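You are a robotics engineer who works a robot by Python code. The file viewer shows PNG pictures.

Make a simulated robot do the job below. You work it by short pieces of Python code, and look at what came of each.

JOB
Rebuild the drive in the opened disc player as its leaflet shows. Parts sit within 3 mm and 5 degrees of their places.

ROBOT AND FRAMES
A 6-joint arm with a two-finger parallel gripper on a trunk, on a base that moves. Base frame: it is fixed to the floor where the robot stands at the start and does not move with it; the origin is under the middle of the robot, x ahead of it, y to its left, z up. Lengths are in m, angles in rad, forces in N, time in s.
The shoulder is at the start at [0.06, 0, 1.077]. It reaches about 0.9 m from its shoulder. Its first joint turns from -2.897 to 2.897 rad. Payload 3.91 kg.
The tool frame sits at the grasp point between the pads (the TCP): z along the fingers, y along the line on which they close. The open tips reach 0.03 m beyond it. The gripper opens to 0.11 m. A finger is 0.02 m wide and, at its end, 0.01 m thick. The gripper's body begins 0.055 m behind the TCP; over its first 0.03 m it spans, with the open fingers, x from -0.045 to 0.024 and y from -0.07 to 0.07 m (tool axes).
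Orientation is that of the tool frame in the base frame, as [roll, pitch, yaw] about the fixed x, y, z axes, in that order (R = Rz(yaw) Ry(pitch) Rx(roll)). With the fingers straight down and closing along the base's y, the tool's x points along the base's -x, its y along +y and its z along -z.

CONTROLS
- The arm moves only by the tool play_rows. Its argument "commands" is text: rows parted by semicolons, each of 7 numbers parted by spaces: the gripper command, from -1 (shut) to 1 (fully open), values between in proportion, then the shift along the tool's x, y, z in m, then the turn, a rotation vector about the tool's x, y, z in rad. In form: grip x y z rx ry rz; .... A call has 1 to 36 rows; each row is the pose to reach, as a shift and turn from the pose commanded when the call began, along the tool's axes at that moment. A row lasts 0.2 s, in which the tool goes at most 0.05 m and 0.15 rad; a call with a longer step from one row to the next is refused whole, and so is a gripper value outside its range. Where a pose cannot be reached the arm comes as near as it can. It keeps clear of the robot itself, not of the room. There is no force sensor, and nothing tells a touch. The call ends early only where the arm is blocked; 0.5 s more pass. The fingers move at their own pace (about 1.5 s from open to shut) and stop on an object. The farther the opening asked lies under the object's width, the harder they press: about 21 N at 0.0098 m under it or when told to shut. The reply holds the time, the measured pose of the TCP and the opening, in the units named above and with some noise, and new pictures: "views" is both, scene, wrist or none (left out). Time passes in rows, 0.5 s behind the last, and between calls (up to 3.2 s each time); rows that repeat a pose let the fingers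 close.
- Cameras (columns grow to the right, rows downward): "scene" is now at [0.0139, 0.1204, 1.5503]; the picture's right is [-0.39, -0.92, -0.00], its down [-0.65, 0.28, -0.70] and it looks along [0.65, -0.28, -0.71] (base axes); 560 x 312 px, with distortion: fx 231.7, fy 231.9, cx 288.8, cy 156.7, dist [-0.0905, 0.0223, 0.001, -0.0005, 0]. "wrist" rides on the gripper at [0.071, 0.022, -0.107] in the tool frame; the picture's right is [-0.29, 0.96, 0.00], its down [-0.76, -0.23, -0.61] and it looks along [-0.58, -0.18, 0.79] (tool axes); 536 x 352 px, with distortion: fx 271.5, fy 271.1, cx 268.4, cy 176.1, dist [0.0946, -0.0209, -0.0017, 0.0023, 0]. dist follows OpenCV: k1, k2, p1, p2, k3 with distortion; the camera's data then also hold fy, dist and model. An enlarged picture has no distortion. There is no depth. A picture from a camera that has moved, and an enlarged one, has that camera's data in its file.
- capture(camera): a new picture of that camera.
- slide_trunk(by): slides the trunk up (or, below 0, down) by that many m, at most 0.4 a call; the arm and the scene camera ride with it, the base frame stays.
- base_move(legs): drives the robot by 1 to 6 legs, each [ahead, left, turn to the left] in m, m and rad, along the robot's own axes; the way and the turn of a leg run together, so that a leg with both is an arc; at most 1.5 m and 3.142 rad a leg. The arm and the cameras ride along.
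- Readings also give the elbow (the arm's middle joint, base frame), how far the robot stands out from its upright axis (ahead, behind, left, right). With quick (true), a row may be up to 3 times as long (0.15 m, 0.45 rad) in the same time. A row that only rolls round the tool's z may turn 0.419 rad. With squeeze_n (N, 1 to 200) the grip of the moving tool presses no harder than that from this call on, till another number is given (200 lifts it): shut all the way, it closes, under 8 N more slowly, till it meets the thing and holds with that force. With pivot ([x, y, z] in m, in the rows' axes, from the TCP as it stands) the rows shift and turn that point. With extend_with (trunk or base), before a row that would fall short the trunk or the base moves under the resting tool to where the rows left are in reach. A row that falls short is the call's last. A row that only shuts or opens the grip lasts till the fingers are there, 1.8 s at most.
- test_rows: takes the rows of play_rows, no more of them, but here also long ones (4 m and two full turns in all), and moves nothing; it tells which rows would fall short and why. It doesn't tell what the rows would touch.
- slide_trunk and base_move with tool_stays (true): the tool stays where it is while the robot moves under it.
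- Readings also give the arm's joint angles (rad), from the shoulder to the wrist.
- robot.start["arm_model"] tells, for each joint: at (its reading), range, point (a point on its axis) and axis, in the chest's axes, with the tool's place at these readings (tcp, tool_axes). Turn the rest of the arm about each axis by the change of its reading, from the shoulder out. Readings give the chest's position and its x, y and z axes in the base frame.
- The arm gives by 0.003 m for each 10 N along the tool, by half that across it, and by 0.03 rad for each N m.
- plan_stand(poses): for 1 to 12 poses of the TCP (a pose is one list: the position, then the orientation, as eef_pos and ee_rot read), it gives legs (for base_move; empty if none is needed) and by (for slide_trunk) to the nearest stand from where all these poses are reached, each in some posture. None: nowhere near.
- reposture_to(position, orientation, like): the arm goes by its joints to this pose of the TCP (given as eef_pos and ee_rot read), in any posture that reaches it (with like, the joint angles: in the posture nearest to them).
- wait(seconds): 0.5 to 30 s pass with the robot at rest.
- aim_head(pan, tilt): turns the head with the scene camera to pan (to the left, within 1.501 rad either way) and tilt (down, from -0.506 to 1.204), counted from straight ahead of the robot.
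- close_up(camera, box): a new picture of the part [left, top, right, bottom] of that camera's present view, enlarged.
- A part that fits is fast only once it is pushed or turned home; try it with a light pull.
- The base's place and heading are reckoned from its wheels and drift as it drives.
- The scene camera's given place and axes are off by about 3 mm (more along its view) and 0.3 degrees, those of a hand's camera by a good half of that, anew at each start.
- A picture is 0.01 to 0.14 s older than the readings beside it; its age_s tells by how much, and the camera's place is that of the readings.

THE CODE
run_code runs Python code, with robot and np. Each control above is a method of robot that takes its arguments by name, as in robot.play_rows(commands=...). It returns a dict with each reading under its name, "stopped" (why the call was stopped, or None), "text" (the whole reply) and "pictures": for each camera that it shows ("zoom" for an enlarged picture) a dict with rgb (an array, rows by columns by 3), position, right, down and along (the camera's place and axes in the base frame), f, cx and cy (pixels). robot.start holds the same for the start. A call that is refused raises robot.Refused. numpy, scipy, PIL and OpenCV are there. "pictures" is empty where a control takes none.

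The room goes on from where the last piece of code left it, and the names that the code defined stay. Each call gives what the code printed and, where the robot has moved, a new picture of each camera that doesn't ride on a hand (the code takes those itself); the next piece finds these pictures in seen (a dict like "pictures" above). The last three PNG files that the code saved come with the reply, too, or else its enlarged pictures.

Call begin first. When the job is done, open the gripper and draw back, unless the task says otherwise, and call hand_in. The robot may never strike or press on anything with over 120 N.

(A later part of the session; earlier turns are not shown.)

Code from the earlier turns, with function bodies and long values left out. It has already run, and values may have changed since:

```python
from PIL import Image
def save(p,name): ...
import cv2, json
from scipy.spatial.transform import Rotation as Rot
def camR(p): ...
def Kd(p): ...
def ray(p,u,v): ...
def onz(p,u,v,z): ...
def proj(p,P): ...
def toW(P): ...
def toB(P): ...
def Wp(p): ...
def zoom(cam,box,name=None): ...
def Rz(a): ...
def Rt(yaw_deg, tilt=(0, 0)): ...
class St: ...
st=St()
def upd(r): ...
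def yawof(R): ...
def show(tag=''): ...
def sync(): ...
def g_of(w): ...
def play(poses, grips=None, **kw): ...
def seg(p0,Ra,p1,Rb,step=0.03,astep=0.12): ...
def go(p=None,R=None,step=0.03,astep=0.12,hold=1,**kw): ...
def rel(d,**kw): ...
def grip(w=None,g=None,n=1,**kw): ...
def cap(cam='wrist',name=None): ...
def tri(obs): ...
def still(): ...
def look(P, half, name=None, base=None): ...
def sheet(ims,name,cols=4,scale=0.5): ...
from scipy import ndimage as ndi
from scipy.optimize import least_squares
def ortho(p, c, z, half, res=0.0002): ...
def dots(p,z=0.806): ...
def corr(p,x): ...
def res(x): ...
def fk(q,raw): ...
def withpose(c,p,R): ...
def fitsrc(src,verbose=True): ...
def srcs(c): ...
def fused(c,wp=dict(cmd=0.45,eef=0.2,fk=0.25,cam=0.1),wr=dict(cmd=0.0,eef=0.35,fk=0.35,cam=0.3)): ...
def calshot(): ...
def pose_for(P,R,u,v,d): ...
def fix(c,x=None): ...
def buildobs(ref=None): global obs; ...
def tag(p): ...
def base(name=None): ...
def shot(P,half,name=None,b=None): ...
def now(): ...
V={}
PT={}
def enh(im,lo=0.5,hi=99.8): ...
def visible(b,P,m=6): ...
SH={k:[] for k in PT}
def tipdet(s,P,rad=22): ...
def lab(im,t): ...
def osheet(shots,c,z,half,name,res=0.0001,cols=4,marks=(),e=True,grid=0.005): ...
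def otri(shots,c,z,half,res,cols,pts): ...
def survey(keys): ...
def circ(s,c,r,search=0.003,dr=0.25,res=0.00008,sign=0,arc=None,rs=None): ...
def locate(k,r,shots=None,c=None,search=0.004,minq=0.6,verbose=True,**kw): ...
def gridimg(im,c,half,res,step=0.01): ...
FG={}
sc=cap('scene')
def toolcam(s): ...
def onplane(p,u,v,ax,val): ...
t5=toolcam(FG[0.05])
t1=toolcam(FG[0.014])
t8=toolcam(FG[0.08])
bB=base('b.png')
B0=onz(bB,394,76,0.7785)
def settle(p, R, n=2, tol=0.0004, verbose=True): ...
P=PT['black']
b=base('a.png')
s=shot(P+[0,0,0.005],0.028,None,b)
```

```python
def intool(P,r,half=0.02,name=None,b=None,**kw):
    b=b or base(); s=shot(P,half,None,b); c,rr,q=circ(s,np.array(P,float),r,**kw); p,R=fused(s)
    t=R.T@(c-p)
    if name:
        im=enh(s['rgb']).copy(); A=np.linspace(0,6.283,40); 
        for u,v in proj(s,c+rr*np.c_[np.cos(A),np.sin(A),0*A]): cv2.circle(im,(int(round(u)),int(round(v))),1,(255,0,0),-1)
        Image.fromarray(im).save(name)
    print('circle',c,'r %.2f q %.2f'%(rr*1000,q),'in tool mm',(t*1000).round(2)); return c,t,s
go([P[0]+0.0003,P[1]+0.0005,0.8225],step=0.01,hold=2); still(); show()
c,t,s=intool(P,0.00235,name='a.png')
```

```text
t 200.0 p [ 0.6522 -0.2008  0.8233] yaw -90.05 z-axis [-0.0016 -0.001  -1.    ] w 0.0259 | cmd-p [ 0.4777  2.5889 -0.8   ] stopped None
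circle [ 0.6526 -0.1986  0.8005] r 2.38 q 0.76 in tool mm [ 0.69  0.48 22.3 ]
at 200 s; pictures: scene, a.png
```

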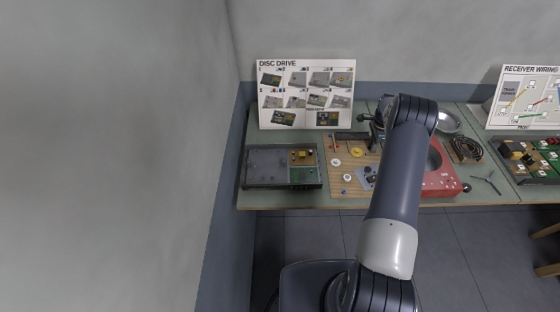

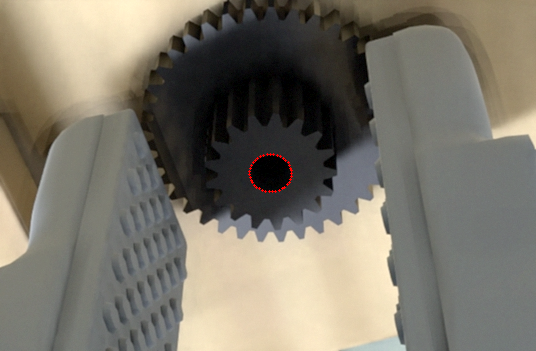

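```python
grip(g=-1,n=3,squeeze_n=14); still(); show()
c,t,s=intool(P,0.00235,name='a.png')
rel([0,0,0.03],step=0.01); still(); show()
def held(t,r,half=0.02,name=None,**kw):
    # measure a held circle, assuming its tool z stays t[2]
    b=base(); p,R=fused(b); return intool(p+R@t,r,half,name,b,**kw)
c,t,s=held(t,0.00235,name='b.png')
```

```text
t 201.9 p [ 0.6532 -0.1995  0.8226] yaw -90.16 z-axis [-0.0056 -0.003  -1.    ] w 0.013 | cmd-p [-0.5616  1.336  -0.1   ] stopped None
circle [ 0.6528 -0.1978  0.8005] r 2.41 q 0.76 in tool mm [ 0.99  0.35 22.21]
 t 203.4 p [ 0.6528 -0.2007  0.8525] yaw -90.05 z-axis [-0.0056 -0.001  -1.    ] w 0.013 | cmd-p [-0.1625  2.5772  0.    ] stopped None
circle [ 0.6525 -0.1981  0.8302] r 2.40 q 0.93 in tool mm [ 0.89  0.36 22.21]
at 203 s; pictures: scene, a.png, b.png
```

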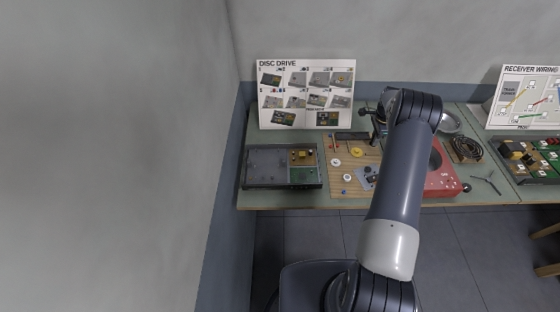

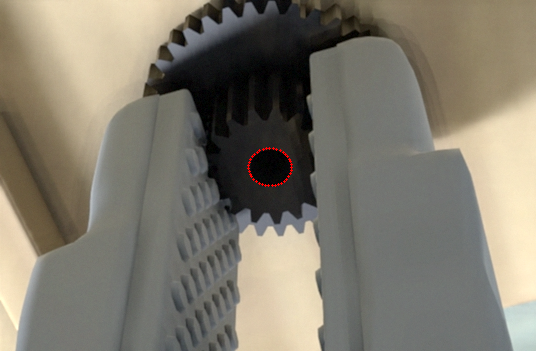

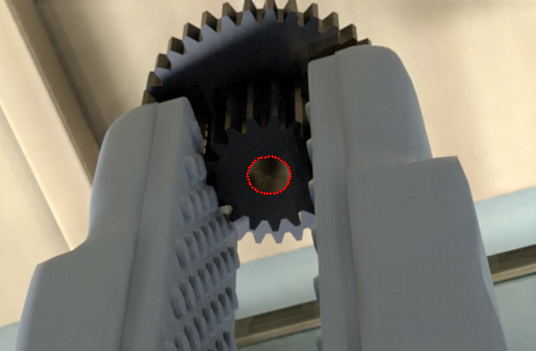

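```python
def ring(s,c,z,r,n=1440):
    A=np.linspace(0,2*np.pi,n,endpoint=False); out=0
    for dr in(-0.00025,0,0.00025):
        uv=proj(s,np.c_[c[0]+(r+dr)*np.cos(A),c[1]+(r+dr)*np.sin(A),np.full(n,z)])
        out=out+ndi.map_coordinates(s['rgb'].astype(float).mean(2),[uv[:,1],uv[:,0]],order=1,cval=np.nan)
    return A,out/3
def teeth(s,c,z,r,Ns,arc=None,bright=True):
    A,g=ring(s,c,z,r); m=np.isfinite(g); g=np.where(m,g,np.nanmean(g)); g=g-ndi.gaussian_filter1d(g,1440/np.mean(Ns)/2,mode='wrap')
    if arc is not None: m&=((np.degrees(A)-arc[0])%360<(arc[1]-arc[0]))
    F=[(g*np.exp(1j*N*A)*m).sum()/m.sum()*(1 if bright else -1) for N in Ns]; i=int(np.argmax(np.abs(F)))
    return Ns[i],np.degrees(np.angle(F[i]))/Ns[i],abs(F[i])
print('pinion',teeth(SH['pin'][0],PT['pin'],0.8017,0.005,range(10,15)))
for k,i,rd,rh,br in (('black',2,0.0148,0.0068,False),('white',5,0.0198,0.0078,True),('yellow',6,0.0258,0.0088,True)):
    print(k,teeth(SH[k][i],PT[k],0.7905,rd,range(30,80),bright=br),teeth(SH[k][i],PT[k],0.8005,rh,range(12,26)))
tb=t.copy(); sb=s; cb=c.copy()
go([0.62,-0.17,0.92]); go([0.55,0.05,0.93],Rt(0),astep=0.14); go([0.4926,0.27,0.92],Rt(90),astep=0.14)
G=PT['g1']; go([G[0],G[1]-0.02,0.875],step=0.015); still(); b=base('a.png'); print(st.r['stands out'])
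```

```text
pinion (12, np.float64(12.88248332263143), np.float64(15.238791032755511))
black (37, np.float64(-0.6986912991339086), np.float64(5.218224129535787)) (17, np.float64(4.468161344990981), np.float64(9.442597100650739))
white (50, np.float64(2.750264113122752), np.float64(21.09258710455723)) (20, np.float64(-4.48486873995329), np.float64(14.231480702175899))
yellow (65, np.float64(-2.3818930777810436), np.float64(17.66268910300424)) (22, np.float64(1.5631377258744459), np.float64(14.604320548469843))
[0.552, 0.296, 0.317, 0.296]
at 213 s; pictures: scene, a.png
```

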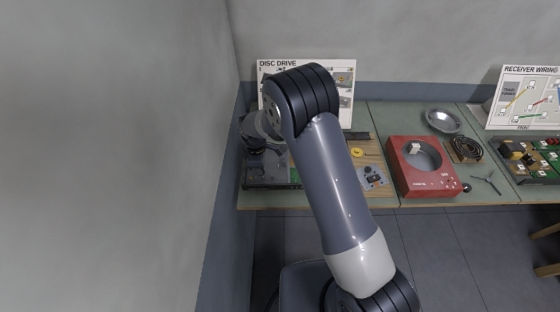

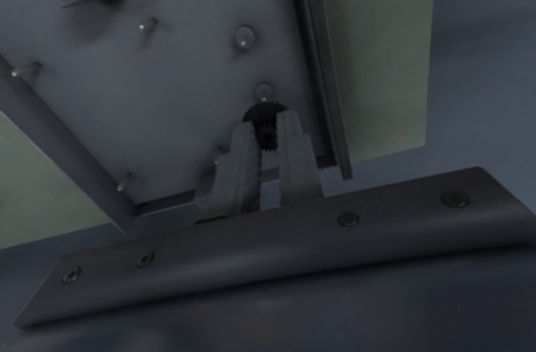

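```python
def localize(keys,b=None,name=None,verbose=True,extra=()):
    b=b or base(); p,R=fused(b); O_=[]; ims=[]
    for k in keys:
        if not visible(b,PT[k],8): continue
        s=shot(PT[k],0.012,None,b); uv,cst=tipdet(s,PT[k])
        ok=cst>8 and np.all(np.isfinite(uv))
        if ok: O_.append((k,s,uv))
        im=enh(s['rgb']).copy(); 
        if ok: cv2.circle(im,(int(round(uv[0])),int(round(uv[1]))),2,(255,0,0),-1)
        ims.append(lab(im,k))
    for k,r_,kw in extra:
        if not visible(b,PT[k],8): continue
        s=shot(PT[k],max(0.012,r_*1.8),None,b); c_,rr,q=circ(s,PT[k],r_,0.002,**kw); uv=proj(s,c_)[0]
        if q>0.55: O_.append((k,s,uv))
        im=enh(s['rgb']).copy(); cv2.circle(im,(int(round(uv[0])),int(round(uv[1]))),2,(255,0,0),-1); ims.append(lab(im,k+' %.2f'%q))
    def mv(s,x):
        D=Rot.from_rotvec(x[3:]).as_matrix(); q=dict(s); q['position']=p+x[:3]+D@(s['position']-p)
        for a in('right','down','along'): q[a]=D@s[a]
        return q
    def rs(x):
        o=[x[:3]/np.array([5e-4,5e-4,3e-4]),x[3:]/np.radians(0.08)]
        for k,s,uv in O_:
            q=mv(s,x); o.append((proj(q,PT[k])[0]-uv)/s['f']*((PT[k]-q['position'])@q['along'])/1.5e-4)
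        return np.concatenate(o)
    so=least_squares(rs,np.zeros(6),x_scale=1e-3,loss='soft_l1'); x=so.x
    if verbose: print('loc',[o[0] for o in O_],'shift mm',(x[:3]*1000).round(2),'rot',np.degrees(x[3:]).round(2),'res mm',(rs(x)[6:]*0.15).round(2))
    if name and ims: sheet(ims,name,4,0.6)
    return p+x[:3],Rot.from_rotvec(x[3:]).as_matrix()@R
PINS=['g1','g2','g3','dFL','dFR','dBL','dBR']
Rg=Rt(90.5); tbot=tb+[0,0,0.014]
go(G+[0,0,0.004]-Rg@tbot,Rg,step=0.01,hold=2); still(); b=base('a.png')
c,t,s=held(tb,0.00235,name='b.png')
p,R=localize(['g2','g3','dFL','dFR','dBL','dBR'],b,'c.png'); print('bottom - tip',(p+R@(t+[0,0,0.014])-G)*1000,R[:,2])
```

```text
circle [0.4928 0.2809 0.827 ] r 2.32 q 0.94 in tool mm [ 0.89  0.37 22.21]
loc ['g2', 'dFL', 'dBL'] shift mm [-0.14  0.13 -0.61] rot [-0.01  0.05 -0.01] res mm [-0.05  0.2   0.05 -0.19  0.02 -0.04]
bottom - tip [-0.0376 -0.3042  3.4534] [-0.0025 -0.0052 -1.    ]
at 215 s; pictures: scene, a.png, b.png, c.png
```

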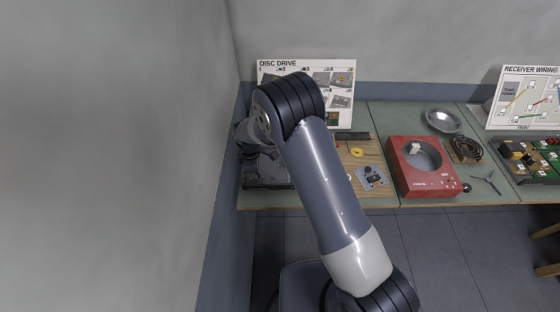

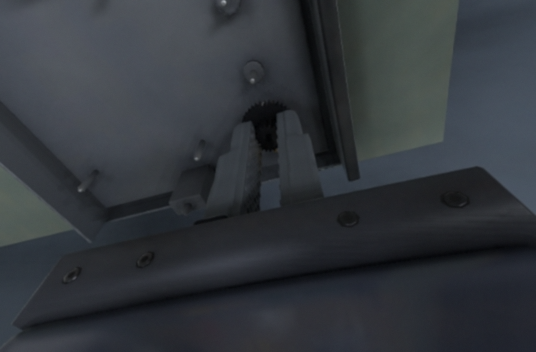

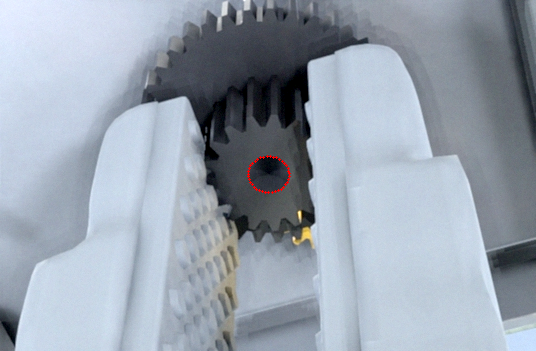

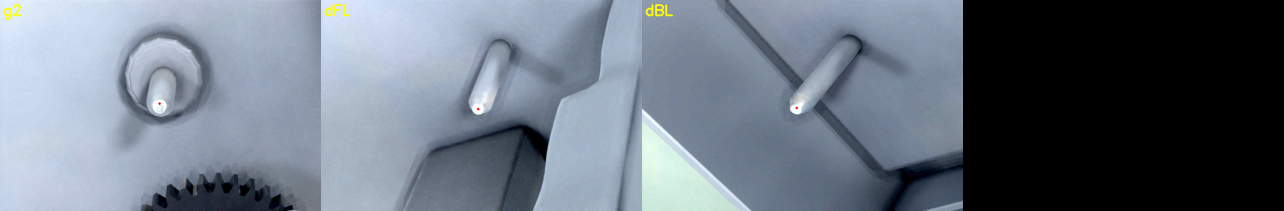

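```python
rel([0,0.0003,0],hold=1)
rel([0,0,-0.008],step=0.002,hold=2); still(); show()
c,t,s=held(tb,0.00235,name='a.png')
p,R=localize(['g2','g3','dFL','dFR','dBL','dBR']); print('bottom - tip',(p+R@(t+[0,0,0.014])-G)*1000,R[:,2])
osheet(SH['g1'],G,0.795,0.008,'b.png',res=0.00008,marks=[(G,0.002)])
osheet(SH['g3'],PT['g3'],0.804,0.012,'c.png',res=0.00008,marks=[(PT['g3'],0.002),(PT['g3'],0.006)])
```

```text
t 217.2 p [0.4921 0.2821 0.8409] yaw 90.39 z-axis [-0.0026 -0.006  -1.    ] w 0.013 | cmd-p [0.8676 0.3507 0.2929] stopped None
circle [0.4926 0.2813 0.8193] r 2.31 q 1.00 in tool mm [ 0.9   0.37 22.21]
loc ['g2', 'dFL', 'dBL'] shift mm [-0.11  0.37 -0.19] rot [-0.    0.01  0.01] res mm [-0.05  0.12  0.06 -0.24  0.01  0.03]
bottom - tip [-0.2305  0.3699 -3.8451] [-0.0017 -0.005  -1.    ]
at 217 s; pictures: scene, a.png, b.png, c.png
```

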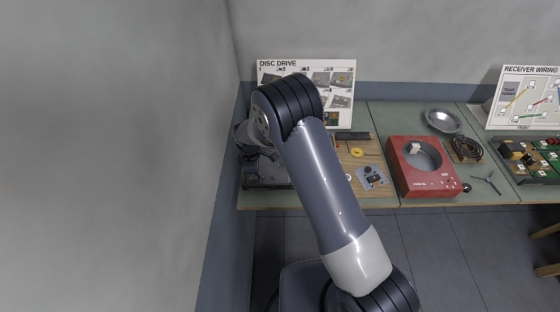

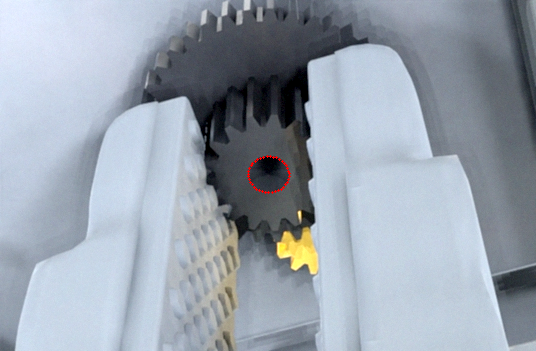

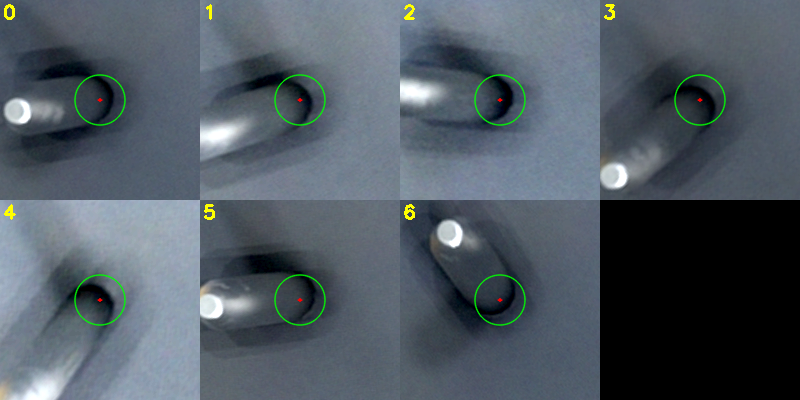

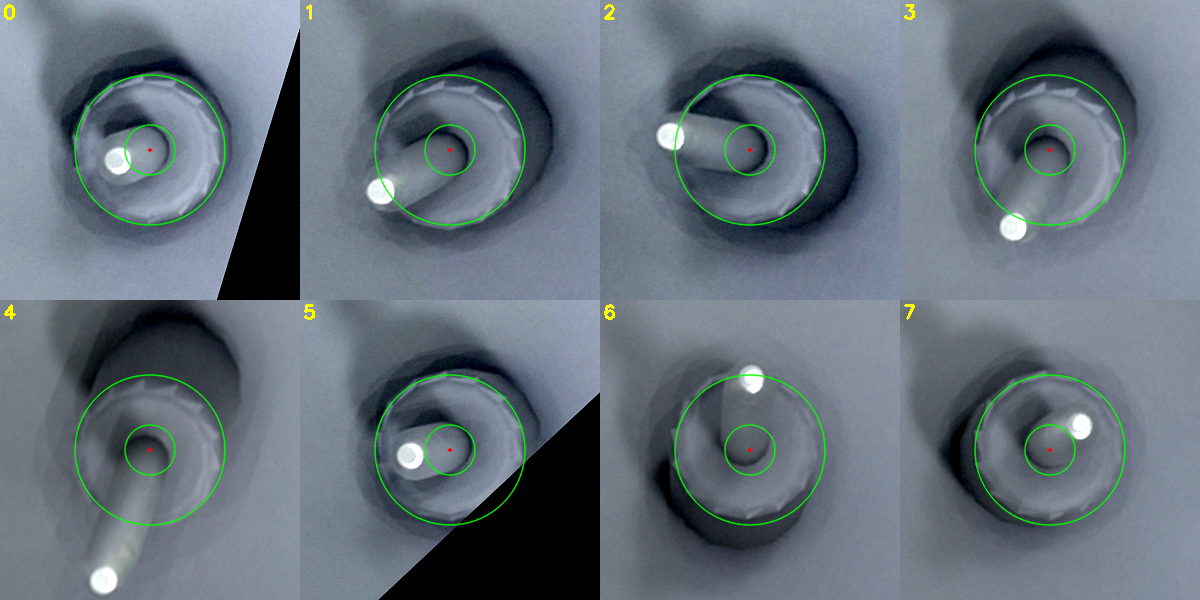

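```python
rel([0.0001,-0.0002,-0.007],step=0.002,hold=2); still(); show()
c,t,s=held(tb,0.00235)
p,R=localize(['g2','dFL','dBL']); print('bottom',(p+R@(t+[0,0,0.014])),R[:,2])
rel([0,0,-0.0028],step=0.001,hold=2); still(); show()
c,t,s=held(tb,0.00235,name='a.png')
p,R=localize(['g2','dFL','dBL']); print('bottom',(p+R@(t+[0,0,0.014])),R[:,2])
```

```text
t 219.0 p [0.4941 0.2811 0.8338] yaw 90.39 z-axis [-0.0026 -0.004  -1.    ] w 0.013 | cmd-p [-1.0025  1.1144  0.3929] stopped None
circle [0.4931 0.2805 0.8123] r 2.09 q 0.53 in tool mm [ 1.24  0.51 22.21]
loc ['g2', 'dFL', 'dBL'] shift mm [-0.29  0.25 -0.35] rot [-0.01  0.03 -0.02] res mm [-0.02  0.26  0.05 -0.25 -0.   -0.03]
bottom [0.4927 0.2807 0.798 ] [-0.0024 -0.003  -1.    ]
 t 220.6 p [0.4935 0.2804 0.833 ] yaw 90.39 z-axis [-0.0006 -0.004  -1.    ] w 0.013 | cmd-p [-0.4378  1.8433 -1.6071] stopped None
circle [0.4897 0.2812 0.8101] r 1.98 q 0.40 in tool mm [ 0.28  3.33 22.21]
loc ['g2', 'dFL', 'dBL'] shift mm [0.07 0.58 0.25] rot [ 0.   -0.05 -0.03] res mm [ 0.03  0.16  0.06 -0.19 -0.11  0.07]
bottom [0.4898 0.2817 0.7963] [-0.0004 -0.0045 -1.    ]
at 221 s; pictures: scene, a.png
```

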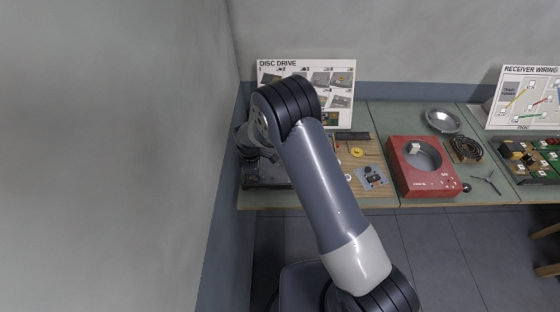

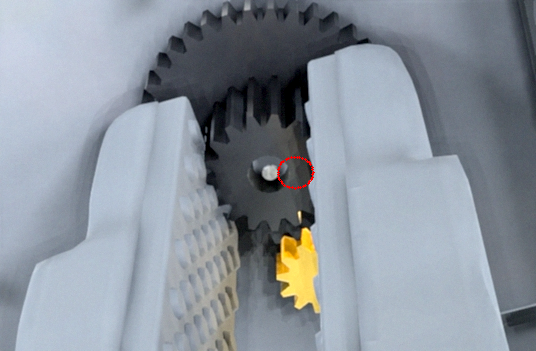

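```python
grip(0.022,n=2); rel([0,0,0.02],step=0.005); go([G[0],G[1]-0.01,0.885],step=0.015); still()
b=base(); s=shot(G-[0,0.005,0.005],0.028,None,b); Image.fromarray(enh(s['rgb'])).save('a.png')
SH['black_in']=[s]
print(teeth(s,G,0.8103,0.0068,range(16,19)))
osheet([s],G,0.8103,0.025,'b.png',res=0.0001,marks=[(G,0.0075)])
```

```text
(16, np.float64(1.6347381349407153), np.float64(3.638858541415685))
at 224 s; pictures: scene, a.png, b.png
```

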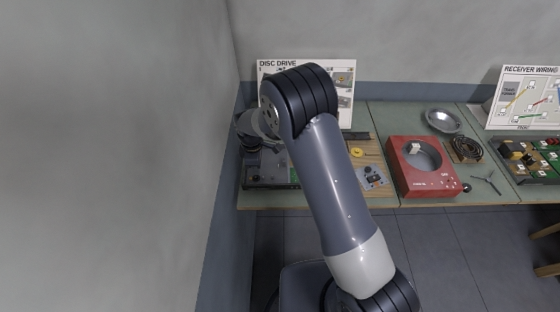

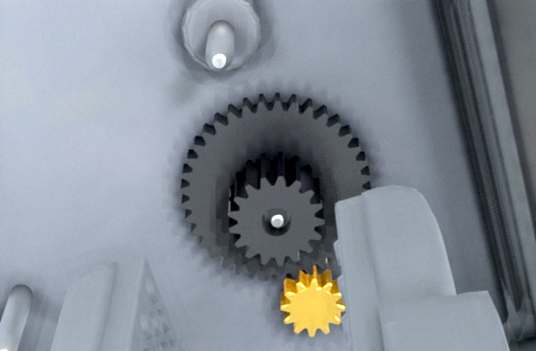

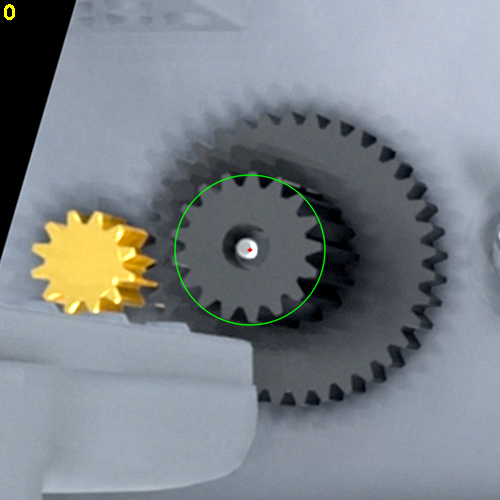

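```python
def travel(p,R=None,z=0.91):
    R=st.cR if R is None else R
    if st.cp[2]<z-1e-4: go([st.cp[0],st.cp[1],z],step=0.02,hold=0)
    ya,yb=yawof(st.cR),yawof(R)
    if abs(ya-yb)>120:
        m=(st.cp+np.array([p[0],p[1],z]))/2; go(m,Rt((ya+yb)/2),astep=0.14,hold=0)
    go([p[0],p[1],max(z,p[2])],R,astep=0.14,hold=0)
    go(p,R,step=0.02,hold=2)
def approach(k,yaw,w,zg,r,name='a.png',half=0.02):
    P=PT[k]; R=Rt(yaw)
    if st.cp[2]<0.9: go([st.cp[0],st.cp[1],0.91],step=0.02,hold=0)
    grip(w)
    travel(np.array([P[0],P[1],zg+0.022]),R); still()
    c,t,s=intool(P,r,half)
    d=R@np.array([t[0],t[1],0]); assert np.linalg.norm(d)<0.003
    go(st.cp+d+[0,0,-0.022],step=0.008,hold=2); still()
    return intool(P,r,half,name=name)
c,t,s=approach('white',90,0.028,0.8225,0.00235)
```

```text
circle [ 0.5753 -0.0349  0.8004] r 2.33 q 0.92 in tool mm [ 0.39 -0.94 43.9 ]
circle [ 0.5748 -0.035   0.8004] r 2.33 q 0.75 in tool mm [ 0.05  0.67 22.26]
at 232 s; pictures: scene, a.png
```

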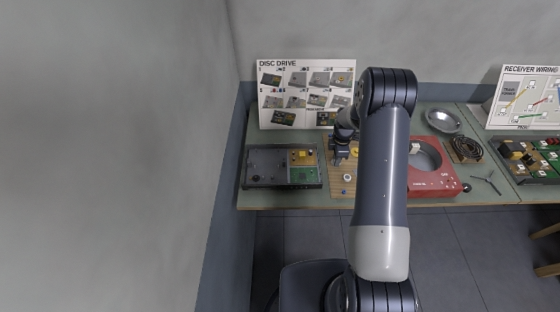

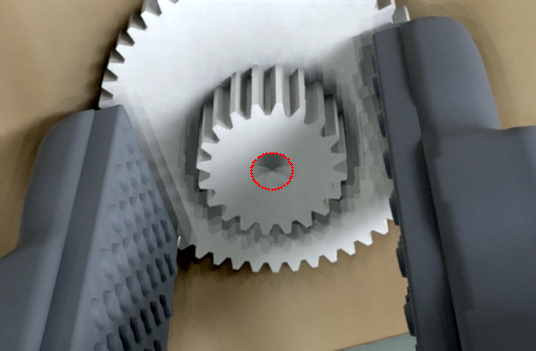

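```python
grip(g=-1,n=3,squeeze_n=14); still(); show()
rel([0,0,0.03],step=0.01); still()
c,t,s=held(t,0.00235,0.025,name='a.png'); tw=t.copy()
ph=teeth(s,c,c[2]-0.010,0.0198,[50],arc=(235,305)); print(ph,yawof(fused(s)[1]))
G=PT['g2']
yaw=yawof(fused(s)[1])+((2.3-ph[1]+3.6)%7.2-3.6); print(yaw)
Rg=Rt(yaw); tbot=tw+[0,0,0.014]
travel(G+[0,0,0.004]-Rg@tbot,Rg); still(); b=base('b.png')
c,t,s=held(tw,0.00235)
p,R=localize(['g3','dFL','dFR','dBL','dBR'],b,'c.png'); print('bottom - tip',(p+R@(t+[0,0,0.014])-G)*1000,R[:,2])
```

```text
t 234.2 p [ 0.5752 -0.0354  0.8222] yaw 89.93 z-axis [-0.0016  0.001  -1.    ] w 0.0149 | cmd-p [1.0527 0.3124 0.3   ] stopped None
circle [ 0.5751 -0.0342  0.8304] r 2.41 q 0.99 in tool mm [-0.5   0.26 22.26]
(50, np.float64(2.411656139194815), np.float64(23.5000573114376)) 89.97488914736363
89.8632330081688
circle [0.4933 0.2537 0.831 ] r 2.34 q 0.85 in tool mm [-0.54  0.26 22.26]
loc ['g3', 'dFR', 'dBL'] shift mm [ 0.23 -0.24 -0.03] rot [ 0.01  0.   -0.07] res mm [-0.05  0.15  0.07 -0.17 -0.04 -0.01]
bottom - tip [ 0.1274 -0.2792  3.4897] [-0.0002  0.0002 -1.    ]
at 241 s; pictures: scene, a.png, b.png, c.png
```

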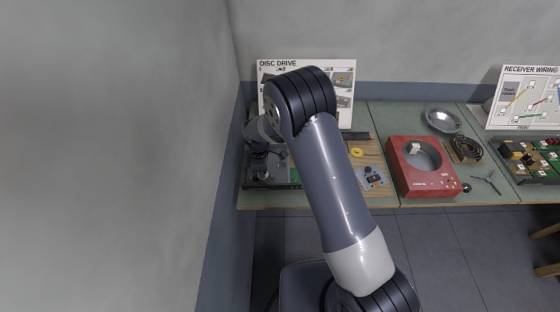

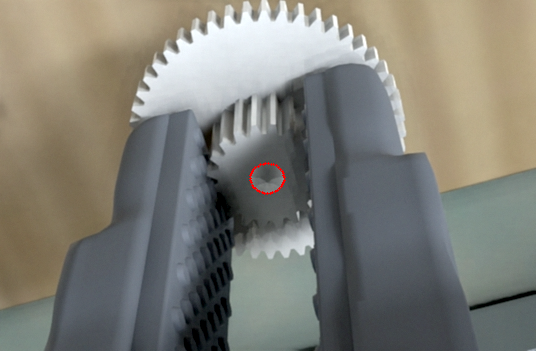

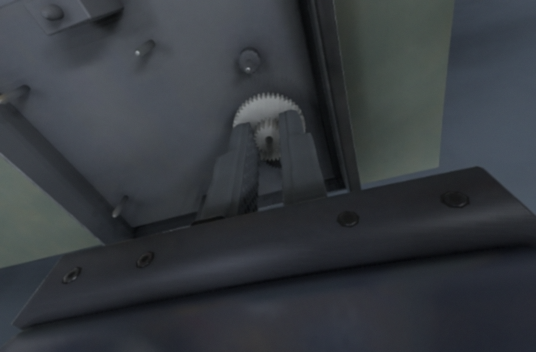

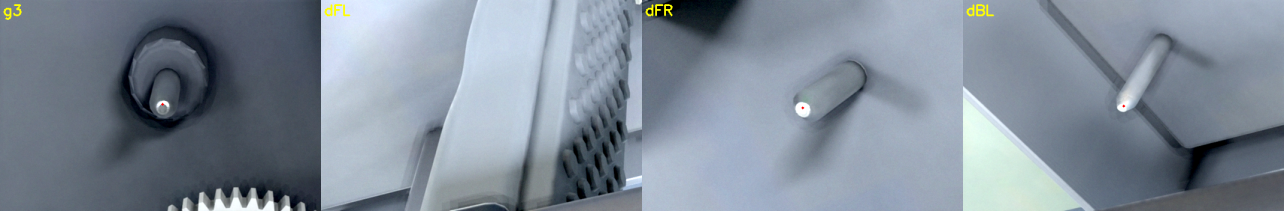

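```python
LK=['g3','dFR','dBL']
rel([-0.0001,0.0002,0],hold=1)
rel([0,0,-0.010],step=0.002,hold=2); still(); show()
c,t,s=held(tw,0.00235,name='a.png',search=0.001)
p,R=localize(LK); e=(p+R@(tw+[0,0,0.014])-G); print('bottom - tip',e*1000)
if np.linalg.norm(t-tw)<0.0005:
    rel([0,0,0.8003-(G[2]+e[2])],step=0.0015,hold=2); still(); show()
    c,t,s=held(tw,0.00235,name='b.png',search=0.001)
    p,R=localize(LK); print('bottom',p+R@(tw+[0,0,0.014]))
```

```text
t 243.7 p [0.4931 0.2523 0.8442] yaw 89.99 z-axis [ 0.0016 -0.001  -1.    ] w 0.0148 | cmd-p [ 0.4247  1.0604 -0.4658] stopped None
circle [0.4931 0.2538 0.8215] r 2.36 q 0.83 in tool mm [-0.55  0.24 22.26]
loc ['g3', 'dFR', 'dBL'] shift mm [0.18 0.24 0.29] rot [ 0.02 -0.03 -0.03] res mm [-0.01  0.15  0.04 -0.21 -0.03  0.08]
bottom - tip [-0.0649  0.2581 -5.714 ]
 t 245.7 p [0.4932 0.2518 0.8365] yaw 89.99 z-axis [ 0.0016  0.001  -1.    ] w 0.0148 | cmd-p [ 0.4     1.5598 -0.2272] stopped None
circle [0.4931 0.2536 0.8142] r 2.33 q 0.83 in tool mm [-0.51  0.27 22.26]
loc ['g3', 'dFR', 'dBL'] shift mm [0.2  0.13 0.15] rot [ 0.04 -0.06  0.02] res mm [-0.17  0.    0.17 -0.1  -0.01  0.19]
bottom [0.4933 0.2538 0.8003]
at 246 s; pictures: scene, a.png, b.png
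```

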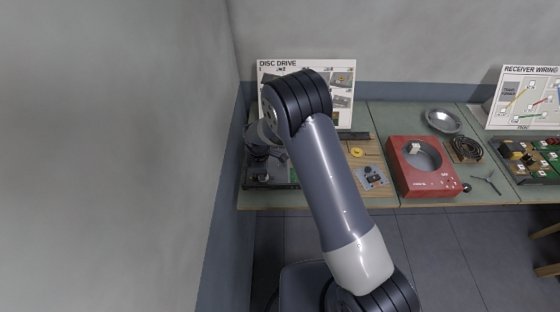

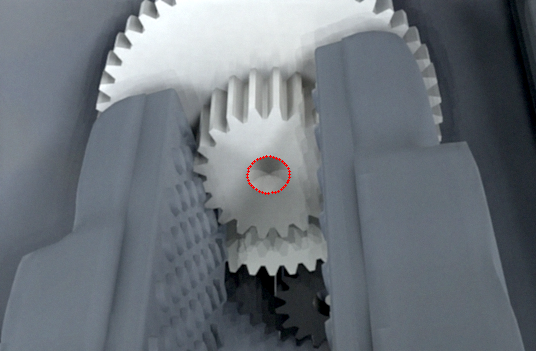

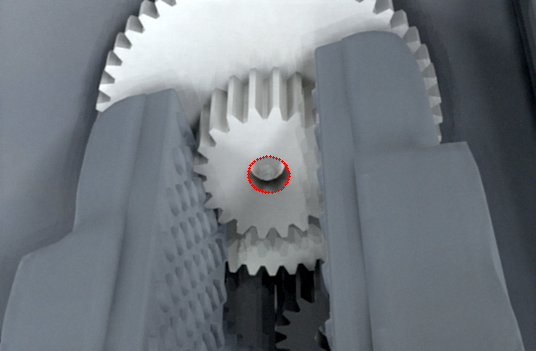

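```python
grip(0.024,n=2); rel([0,0,0.02],step=0.005); go([G[0],G[1]-0.005,0.89],step=0.015); still()
b=base(); s=shot(G-[0,0.0,0.005],0.034,None,b); Image.fromarray(enh(s['rgb'])).save('a.png')
phw=teeth(s,G,0.8148,0.0078,[20],arc=(200,340)); print(phw, circ(s,np.array([G[0],G[1],0.8148]),0.00235,0.001))
osheet([s],G,0.8148,0.025,'b.png',res=0.0001,marks=[(G,0.0085)])
c,t,s=approach('yellow',90,0.030,0.8225,0.00235,name='c.png',half=0.026)
```

```text
(20, np.float64(-2.599128890245642), np.float64(14.722764237571095)) (array([0.4937, 0.2536, 0.8148]), np.float64(0.0022884895496513608), 1.0)
circle [ 0.6304 -0.1306  0.8004] r 2.31 q 1.00 in tool mm [-1.17 -0.73 44.01]
circle [ 0.6302 -0.1305  0.8004] r 2.31 q 1.00 in tool mm [ 0.25  0.56 22.07]
at 258 s; pictures: scene, a.png, b.png, c.png
```

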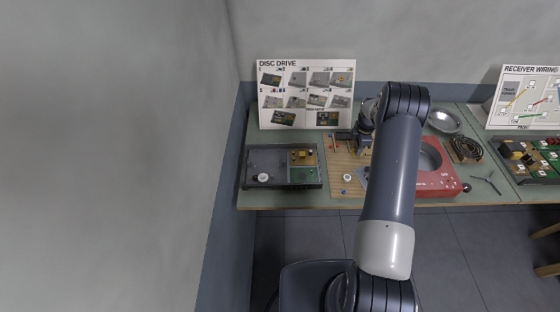

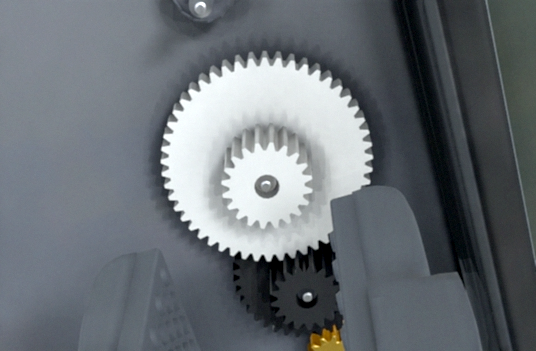

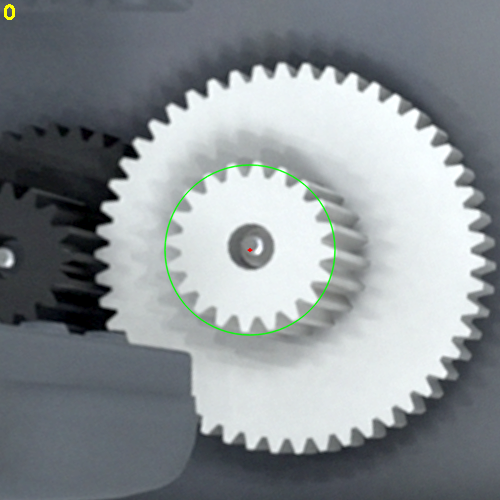

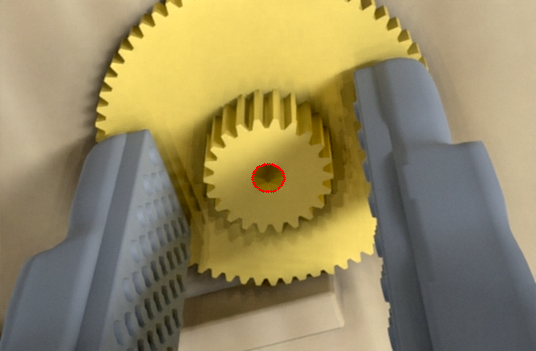

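```python
grip(g=-1,n=3,squeeze_n=14); still(); show()
rel([0,-0.001,0.004],step=0.002,hold=0); rel([0,0,0.03],step=0.01); still()
c,t,s=held(t,0.00235,0.03,name='a.png'); ty=t.copy()
ph=teeth(s,c,c[2]-0.010,0.0258,[65],arc=(245,295)); print(ph,yawof(fused(s)[1]))
G=PT['g3']
yaw=yawof(fused(s)[1])+((90.6-ph[1]+2.769)%5.538-2.769); print(yaw)
Rg=Rt(yaw); tbot=ty+[0,0,0.014]
travel(G+[0,0,0.004]-Rg@tbot,Rg); still(); b=base('b.png')
c,t,s=held(ty,0.00235)
p,R=localize(['dFL','dFR','dBL','dBR'],b,'c.png'); print('bottom - tip',(p+R@(t+[0,0,0.014])-G)*1000,R[:,2])
```

```text
t 259.8 p [ 0.6308 -0.1315  0.8222] yaw 89.99 z-axis [-0.0056  0.     -1.    ] w 0.0171 | cmd-p [-0.1158  1.6522  0.3   ] stopped None
circle [ 0.6304 -0.1312  0.8344] r 2.18 q 0.65 in tool mm [ 0.2   0.18 22.07]
(65, np.float64(-2.665921087712233), np.float64(16.226901399027074)) 90.0026699250349
89.12259101274712
circle [0.4941 0.2184 0.8354] r 2.35 q 0.97 in tool mm [ 0.08  0.18 22.07]
loc ['dFR', 'dBR'] shift mm [-0.28 -0.09 -0.21] rot [ 0.    0.04 -0.  ] res mm [-0.03  0.01  0.05 -0.05]
bottom - tip [-0.6565 -0.7259  3.2032] [-0.0052 -0.0007 -1.    ]
at 269 s; pictures: scene, a.png, b.png, c.png
```

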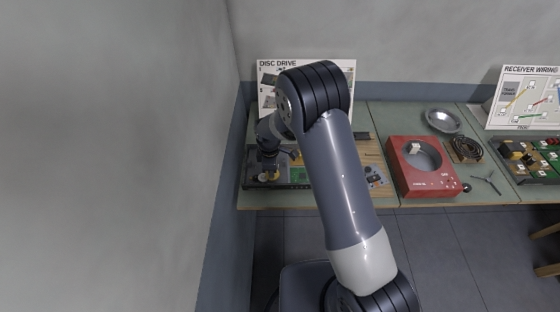

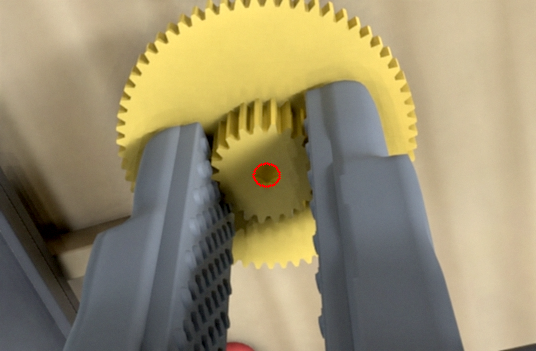

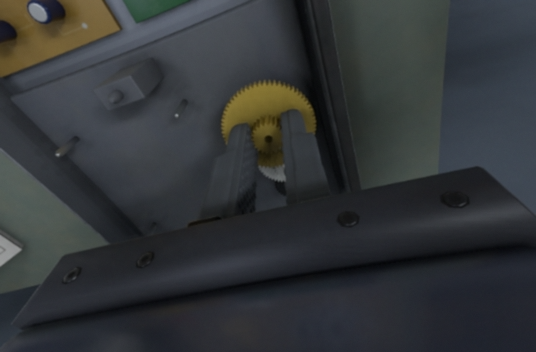

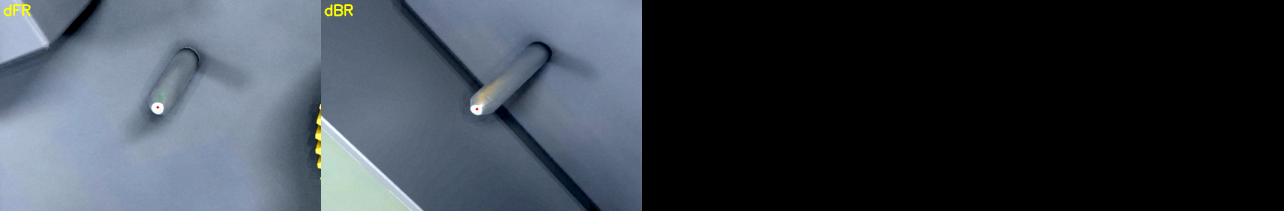

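```python
LK=['dFR','dBR']; ty=t.copy()
rel([0.0006,0.0005,-0.001],hold=2); still()
p,R=localize(LK); e=(p+R@(ty+[0,0,0.014])-G); print('bottom - tip',e*1000)
assert np.linalg.norm(e[:2])<0.0006
rel([-e[0]/2,-e[1]/2,-0.009],step=0.002,hold=2); still(); show()
c,t,s=held(ty,0.00235,name='a.png',search=0.001)
p,R=localize(LK); e=(p+R@(ty+[0,0,0.014])-G); print('bottom - tip',e*1000)
if np.linalg.norm(t-ty)<0.0005:
    rel([0,0,0.8047-(G[2]+e[2])],step=0.0015,hold=2); still(); show()
    c,t,s=held(ty,0.00235,name='b.png',search=0.001)
    p,R=localize(LK); print('bottom',p+R@(ty+[0,0,0.014]))
```

```text
loc ['dFR', 'dBR'] shift mm [-0.49  0.05 -0.21] rot [ 0.    0.05 -0.01] res mm [-0.01  0.03  0.05 -0.06]
bottom - tip [0.1776 0.1713 2.1648]
 t 271.8 p [0.4965 0.218  0.8486] yaw 88.84 z-axis [-0.0056  0.0001 -1.    ] w 0.0171 | cmd-p [-1.4515  1.7035 -0.523 ] stopped None
circle [0.495  0.2189 0.8263] r 2.34 q 1.00 in tool mm [ 0.09  0.18 22.07]
loc ['dFR', 'dBR'] shift mm [-0.66  0.12 -0.14] rot [0.   0.03 0.  ] res mm [ 0.01 -0.    0.03 -0.02]
bottom - tip [-0.0707 -0.0241 -5.8748]
 t 273.8 p [0.4955 0.2179 0.8395] yaw 88.84 z-axis [-0.0056  0.0001 -1.    ] w 0.0171 | cmd-p [-0.4527  1.753   1.146 ] stopped None
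circle [0.4951 0.2189 0.8183] r 2.34 q 1.00 in tool mm [ 0.1   0.21 22.07]
loc ['dFR', 'dBR'] shift mm [-0.27  0.32  0.01] rot [ 0.    0.   -0.01] res mm [ 0.05  0.05 -0.02 -0.03]
bottom [0.4948 0.2193 0.8043]
at 274 s; pictures: scene, a.png, b.png
```

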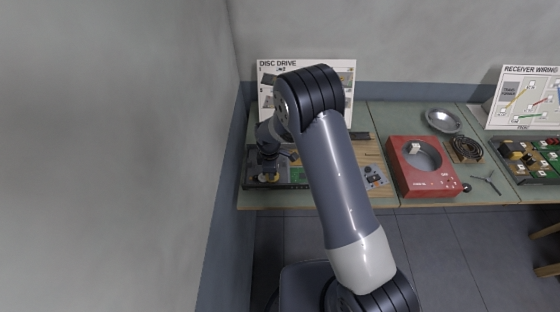

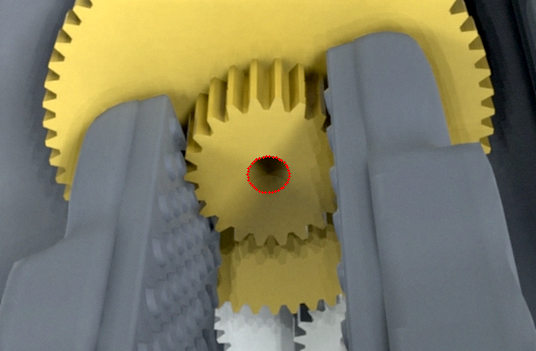

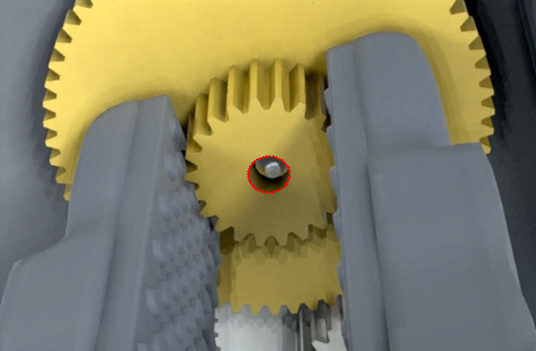

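```python
grip(0.026,n=2); rel([0,0,0.02],step=0.005); go([0.495,0.24,0.90],Rt(90),step=0.015); grip(0.09)
GS={k:[] for k in('g1','g2','g3')}; WV=[]
for p_,R_ in (([0.495,0.235,0.90],Rt(90)),([0.48,0.24,0.90],Rt(0)),([0.58,0.245,0.92],Rt(0))):
    go(p_,R_,astep=0.14); still(); b=base()
    for k in GS:
        if visible(b,PT[k]): GS[k].append(shot(PT[k],0.02,None,b))
    WV.append(shot([p_[0]+0.02,0.245,0.80],0.075,None,b))
for k in GS: locate(k,0.00235,GS[k],PT[k]+[0,0,0.001],search=0.001)
Image.fromarray(enh(WV[1]['rgb'])).save('a.png')
c=[0.59,0.245,0]; hh=(0.07,0.095)
Image.fromarray(gridimg(enh(ortho(WV[2],c,0.7963,hh,0.0002)[0]),c,hh,0.0002)).save('b.png')
Image.fromarray(gridimg(enh(ortho(WV[2],c,0.83,hh,0.0002)[0]),c,hh,0.0002)).save('c.png')
sc=Wp(seen['scene'])
BL,BR=onz(sc,260,129,0.7785),onz(sc,350,129,0.7785); print(BL,BR,onplane(sc,257,59,1,BL[1]),onplane(sc,356,60,1,BR[1]))
```

```text
Traceback (most recent call last):
  File "code50", line 9, in <module>
    for k in GS: locate(k,0.00235,GS[k],PT[k]+[0,0,0.001],search=0.001)
                 ~~~~~~^^^^^^^^^^^^^^^^^^^^^^^^^^^^^^^^^^^^^^^^^^^^^^^^
  File "code30", line 38, in locate
    X,e=tri([(shots[i],*proj(shots[i],F[i][0])[0]) for i in good])
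        ~~~^^^^^^^^^^^^^^^^^^^^^^^^^^^^^^^^^^^^^^^^^^^^^^^^^^^^^^^
  File "code10", line 9, in tri
    X=np.linalg.solve(A,b); return X,np.array([np.linalg.norm(M@(X-o)) for M,o in L])*1000
numpy.linalg.LinAlgError: Singular matrix
at 284 s; pictures: scene, 695_zoom.png, 696_zoom.png, 700_zoom.png
```

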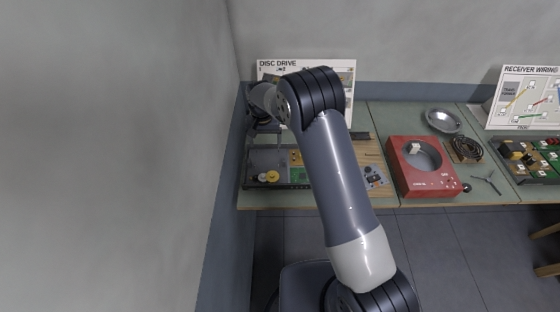

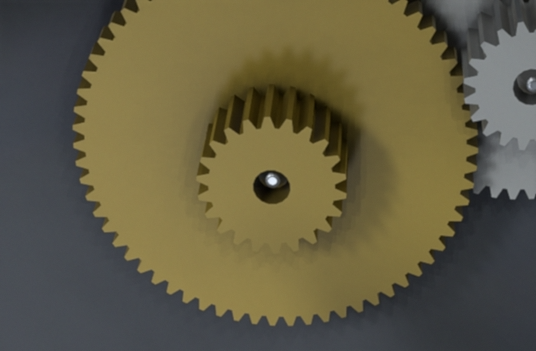

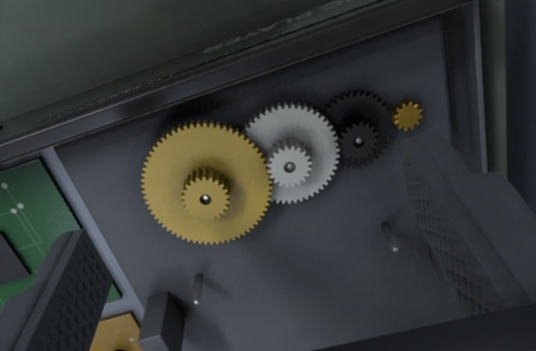

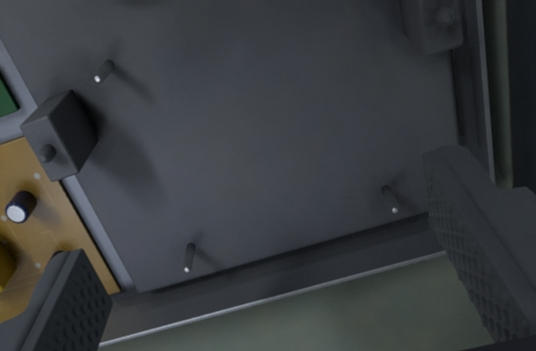

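```python
for k in GS:
    try: locate(k,0.00235,GS[k],PT[k]+[0,0,0.001],search=0.001,minq=0.3)
    except Exception as e: print(k,e)
c=[0.59,0.245,0]; hh=(0.07,0.095)
Image.fromarray(gridimg(enh(ortho(WV[2],c,0.7963,hh,0.0002)[0]),c,hh,0.0002)).save('b.png')
Image.fromarray(gridimg(enh(ortho(WV[2],c,0.83,hh,0.0002)[0]),c,hh,0.0002)).save('c.png')
sc=Wp(seen['scene'])
BL,BR=onz(sc,260,129,0.7785),onz(sc,350,129,0.7785); print(BL,BR,onplane(sc,257,59,1,BL[1]),onplane(sc,356,60,1,BR[1]))
print(tri([(WV[2],103,346),(SH['dBR'][0],*proj(SH['dBR'][0],[0.64,0.19,0.83])[0])]))
```

```text
g1 [0.4932 0.2808 0.8117] r 1.88 views [0, 1] err [0.1 0.1]
g2 [0.4937 0.2536 0.8149] r 2.32 views [0, 1] err [0.2 0.2]
g3 [0.4953 0.2191 0.8193] r 2.31 views [0, 1] err [0.24 0.24]
[0.7839 0.2864 0.7785] [ 0.785  -0.1342  0.7785] [0.9329 0.2864 1.0455] [ 0.9374 -0.1342  1.0415]
(array([0.602 , 0.1882, 0.8897]), array([1.6803, 1.6803]))
at 284 s; pictures: b.png, c.png
```

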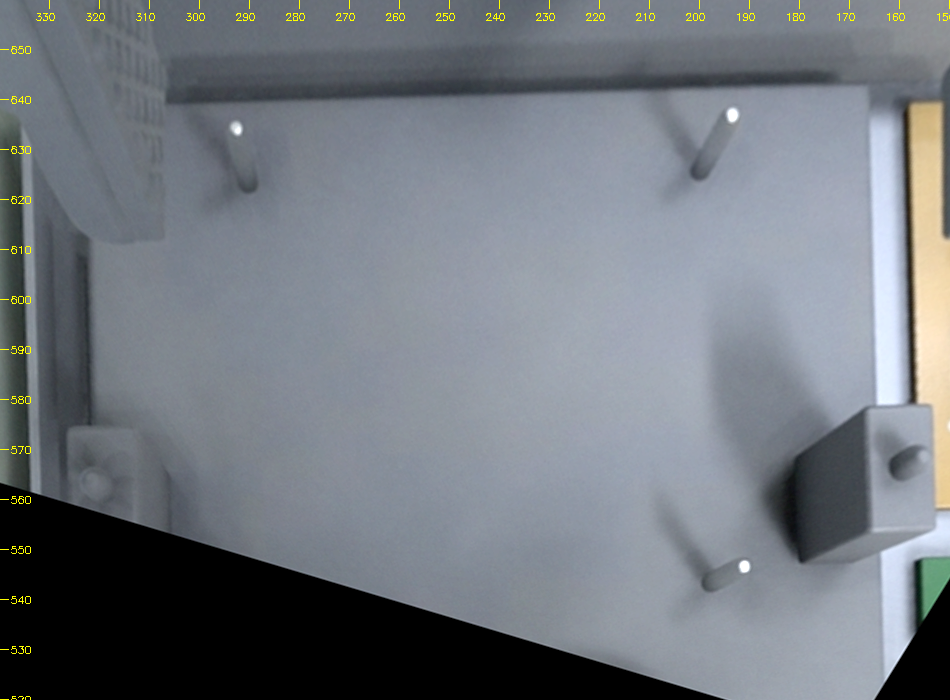

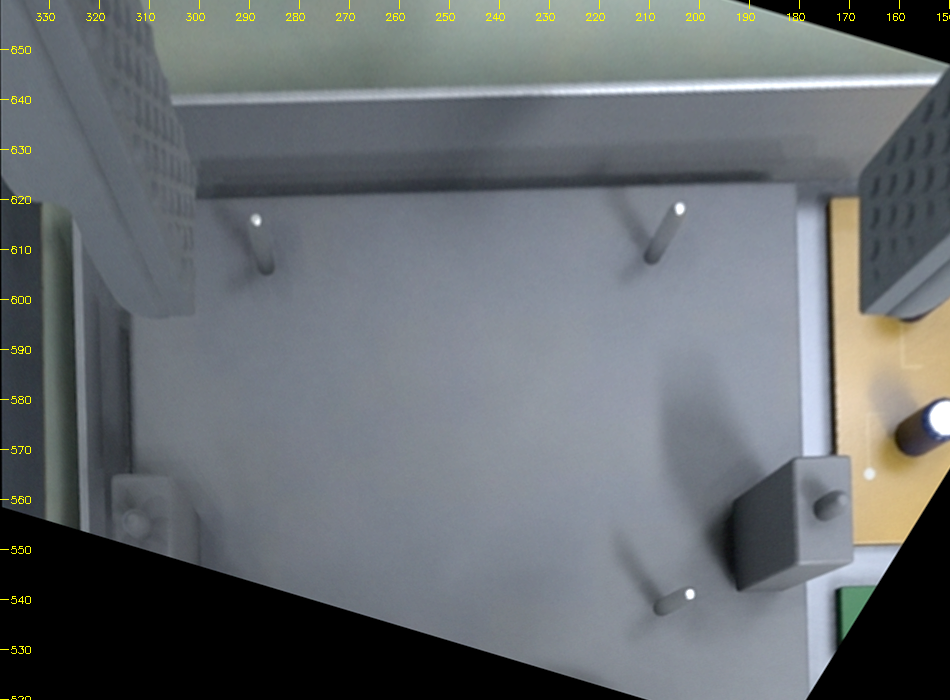

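```python
def approach(k,yaw,w,zg,r,name='a.png',half=0.02,off=0.0,hov=0.022,**kw):
    P=PT[k]; R=Rt(yaw); o=R@np.array([off,0,0])
    if st.cp[2]<0.9: go([st.cp[0],st.cp[1],0.91],step=0.02,hold=0)
    grip(w)
    travel(np.array([P[0]-o[0],P[1]-o[1],zg+hov]),R); still()
    c,t,s=intool(P,r,half,name='h_'+name,**kw)
    d=R@np.array([t[0]-off,t[1]-0.00025,0])*0.7; assert np.linalg.norm(d)<0.002
    go(st.cp+d+[0,0,-hov],step=0.006,hold=2); still(); show()
    return intool(P,r,half,name=name,**kw)
c,t,s=approach('red1',90,0.020,0.8195,0.003,off=-0.005,half=0.024,search=0.002)
```

```text
circle [ 0.6629 -0.0532  0.799 ] r 2.86 q 0.54 in tool mm [-4.63 -0.61 42.59]
 t 294.2 p [ 0.6626 -0.0593  0.8196] yaw 89.93 z-axis [-0.0036  0.004  -1.    ] w 0.0196 | cmd-p [ 0.713   1.1231 -0.1   ] stopped None
circle [ 0.6632 -0.0527  0.799 ] r 2.99 q 0.78 in tool mm [-5.38 -0.23 20.75]
at 294 s; pictures: scene, h_a.png, a.png
```

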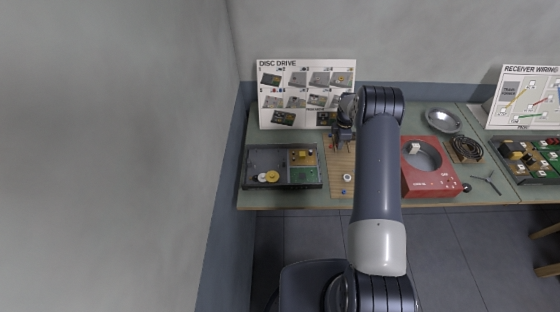

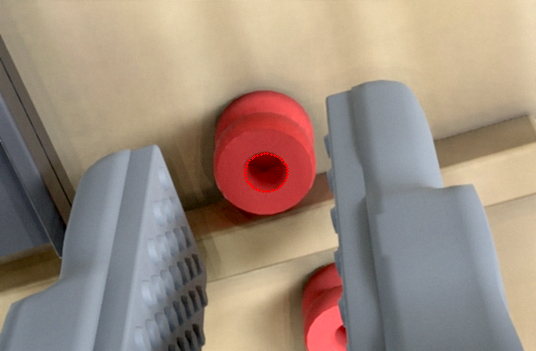

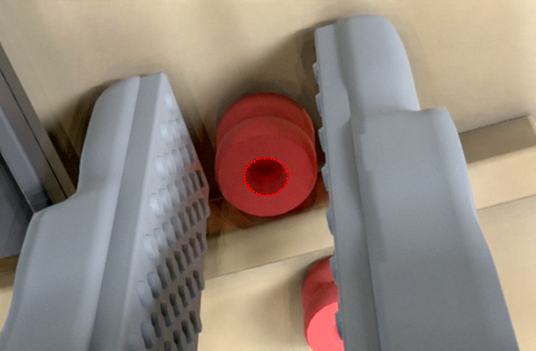

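```python
grip(g=-1,n=3,squeeze_n=10); still(); show()
rel([0,-0.001,0.004],step=0.002,hold=0); rel([0,0,0.03],step=0.01); still()
c,t,s=held(t,0.003,0.02,name='a.png',search=0.002); td=t.copy()
G=PT['dBR']; Rg=Rt(1.5); HD=np.array([0,0,0.0123])
travel(G+[0,0,0.004]-Rg@(td+HD),Rg); still(); b=base('b.png')
c,t,s=held(td,0.003,search=0.002)
p,R=localize(['dFL','dFR','dBL'],b,'c.png'); print('bottom - tip',(p+R@(t+HD)-G)*1000,R[:,2])
```

```text
t 296.4 p [ 0.6627 -0.0596  0.8201] yaw 89.93 z-axis [-0.0016 -0.001  -1.    ] w 0.0127 | cmd-p [ 0.5983  1.4178 -0.6   ] stopped None
circle [ 0.6624 -0.0534  0.8324] r 2.94 q 0.74 in tool mm [-5.53  0.29 20.75]
circle [0.6251 0.1993 0.8327] r 2.96 q 0.60 in tool mm [-5.51  0.3  20.75]
loc ['dBL'] shift mm [-0.29 -0.76 -0.13] rot [-0.02  0.    0.01] res mm [-0.04 -0.03]
bottom - tip [-0.2913 -1.1889  3.4426] [-0.0012 -0.0021 -1.    ]
at 305 s; pictures: scene, a.png, b.png, c.png
```

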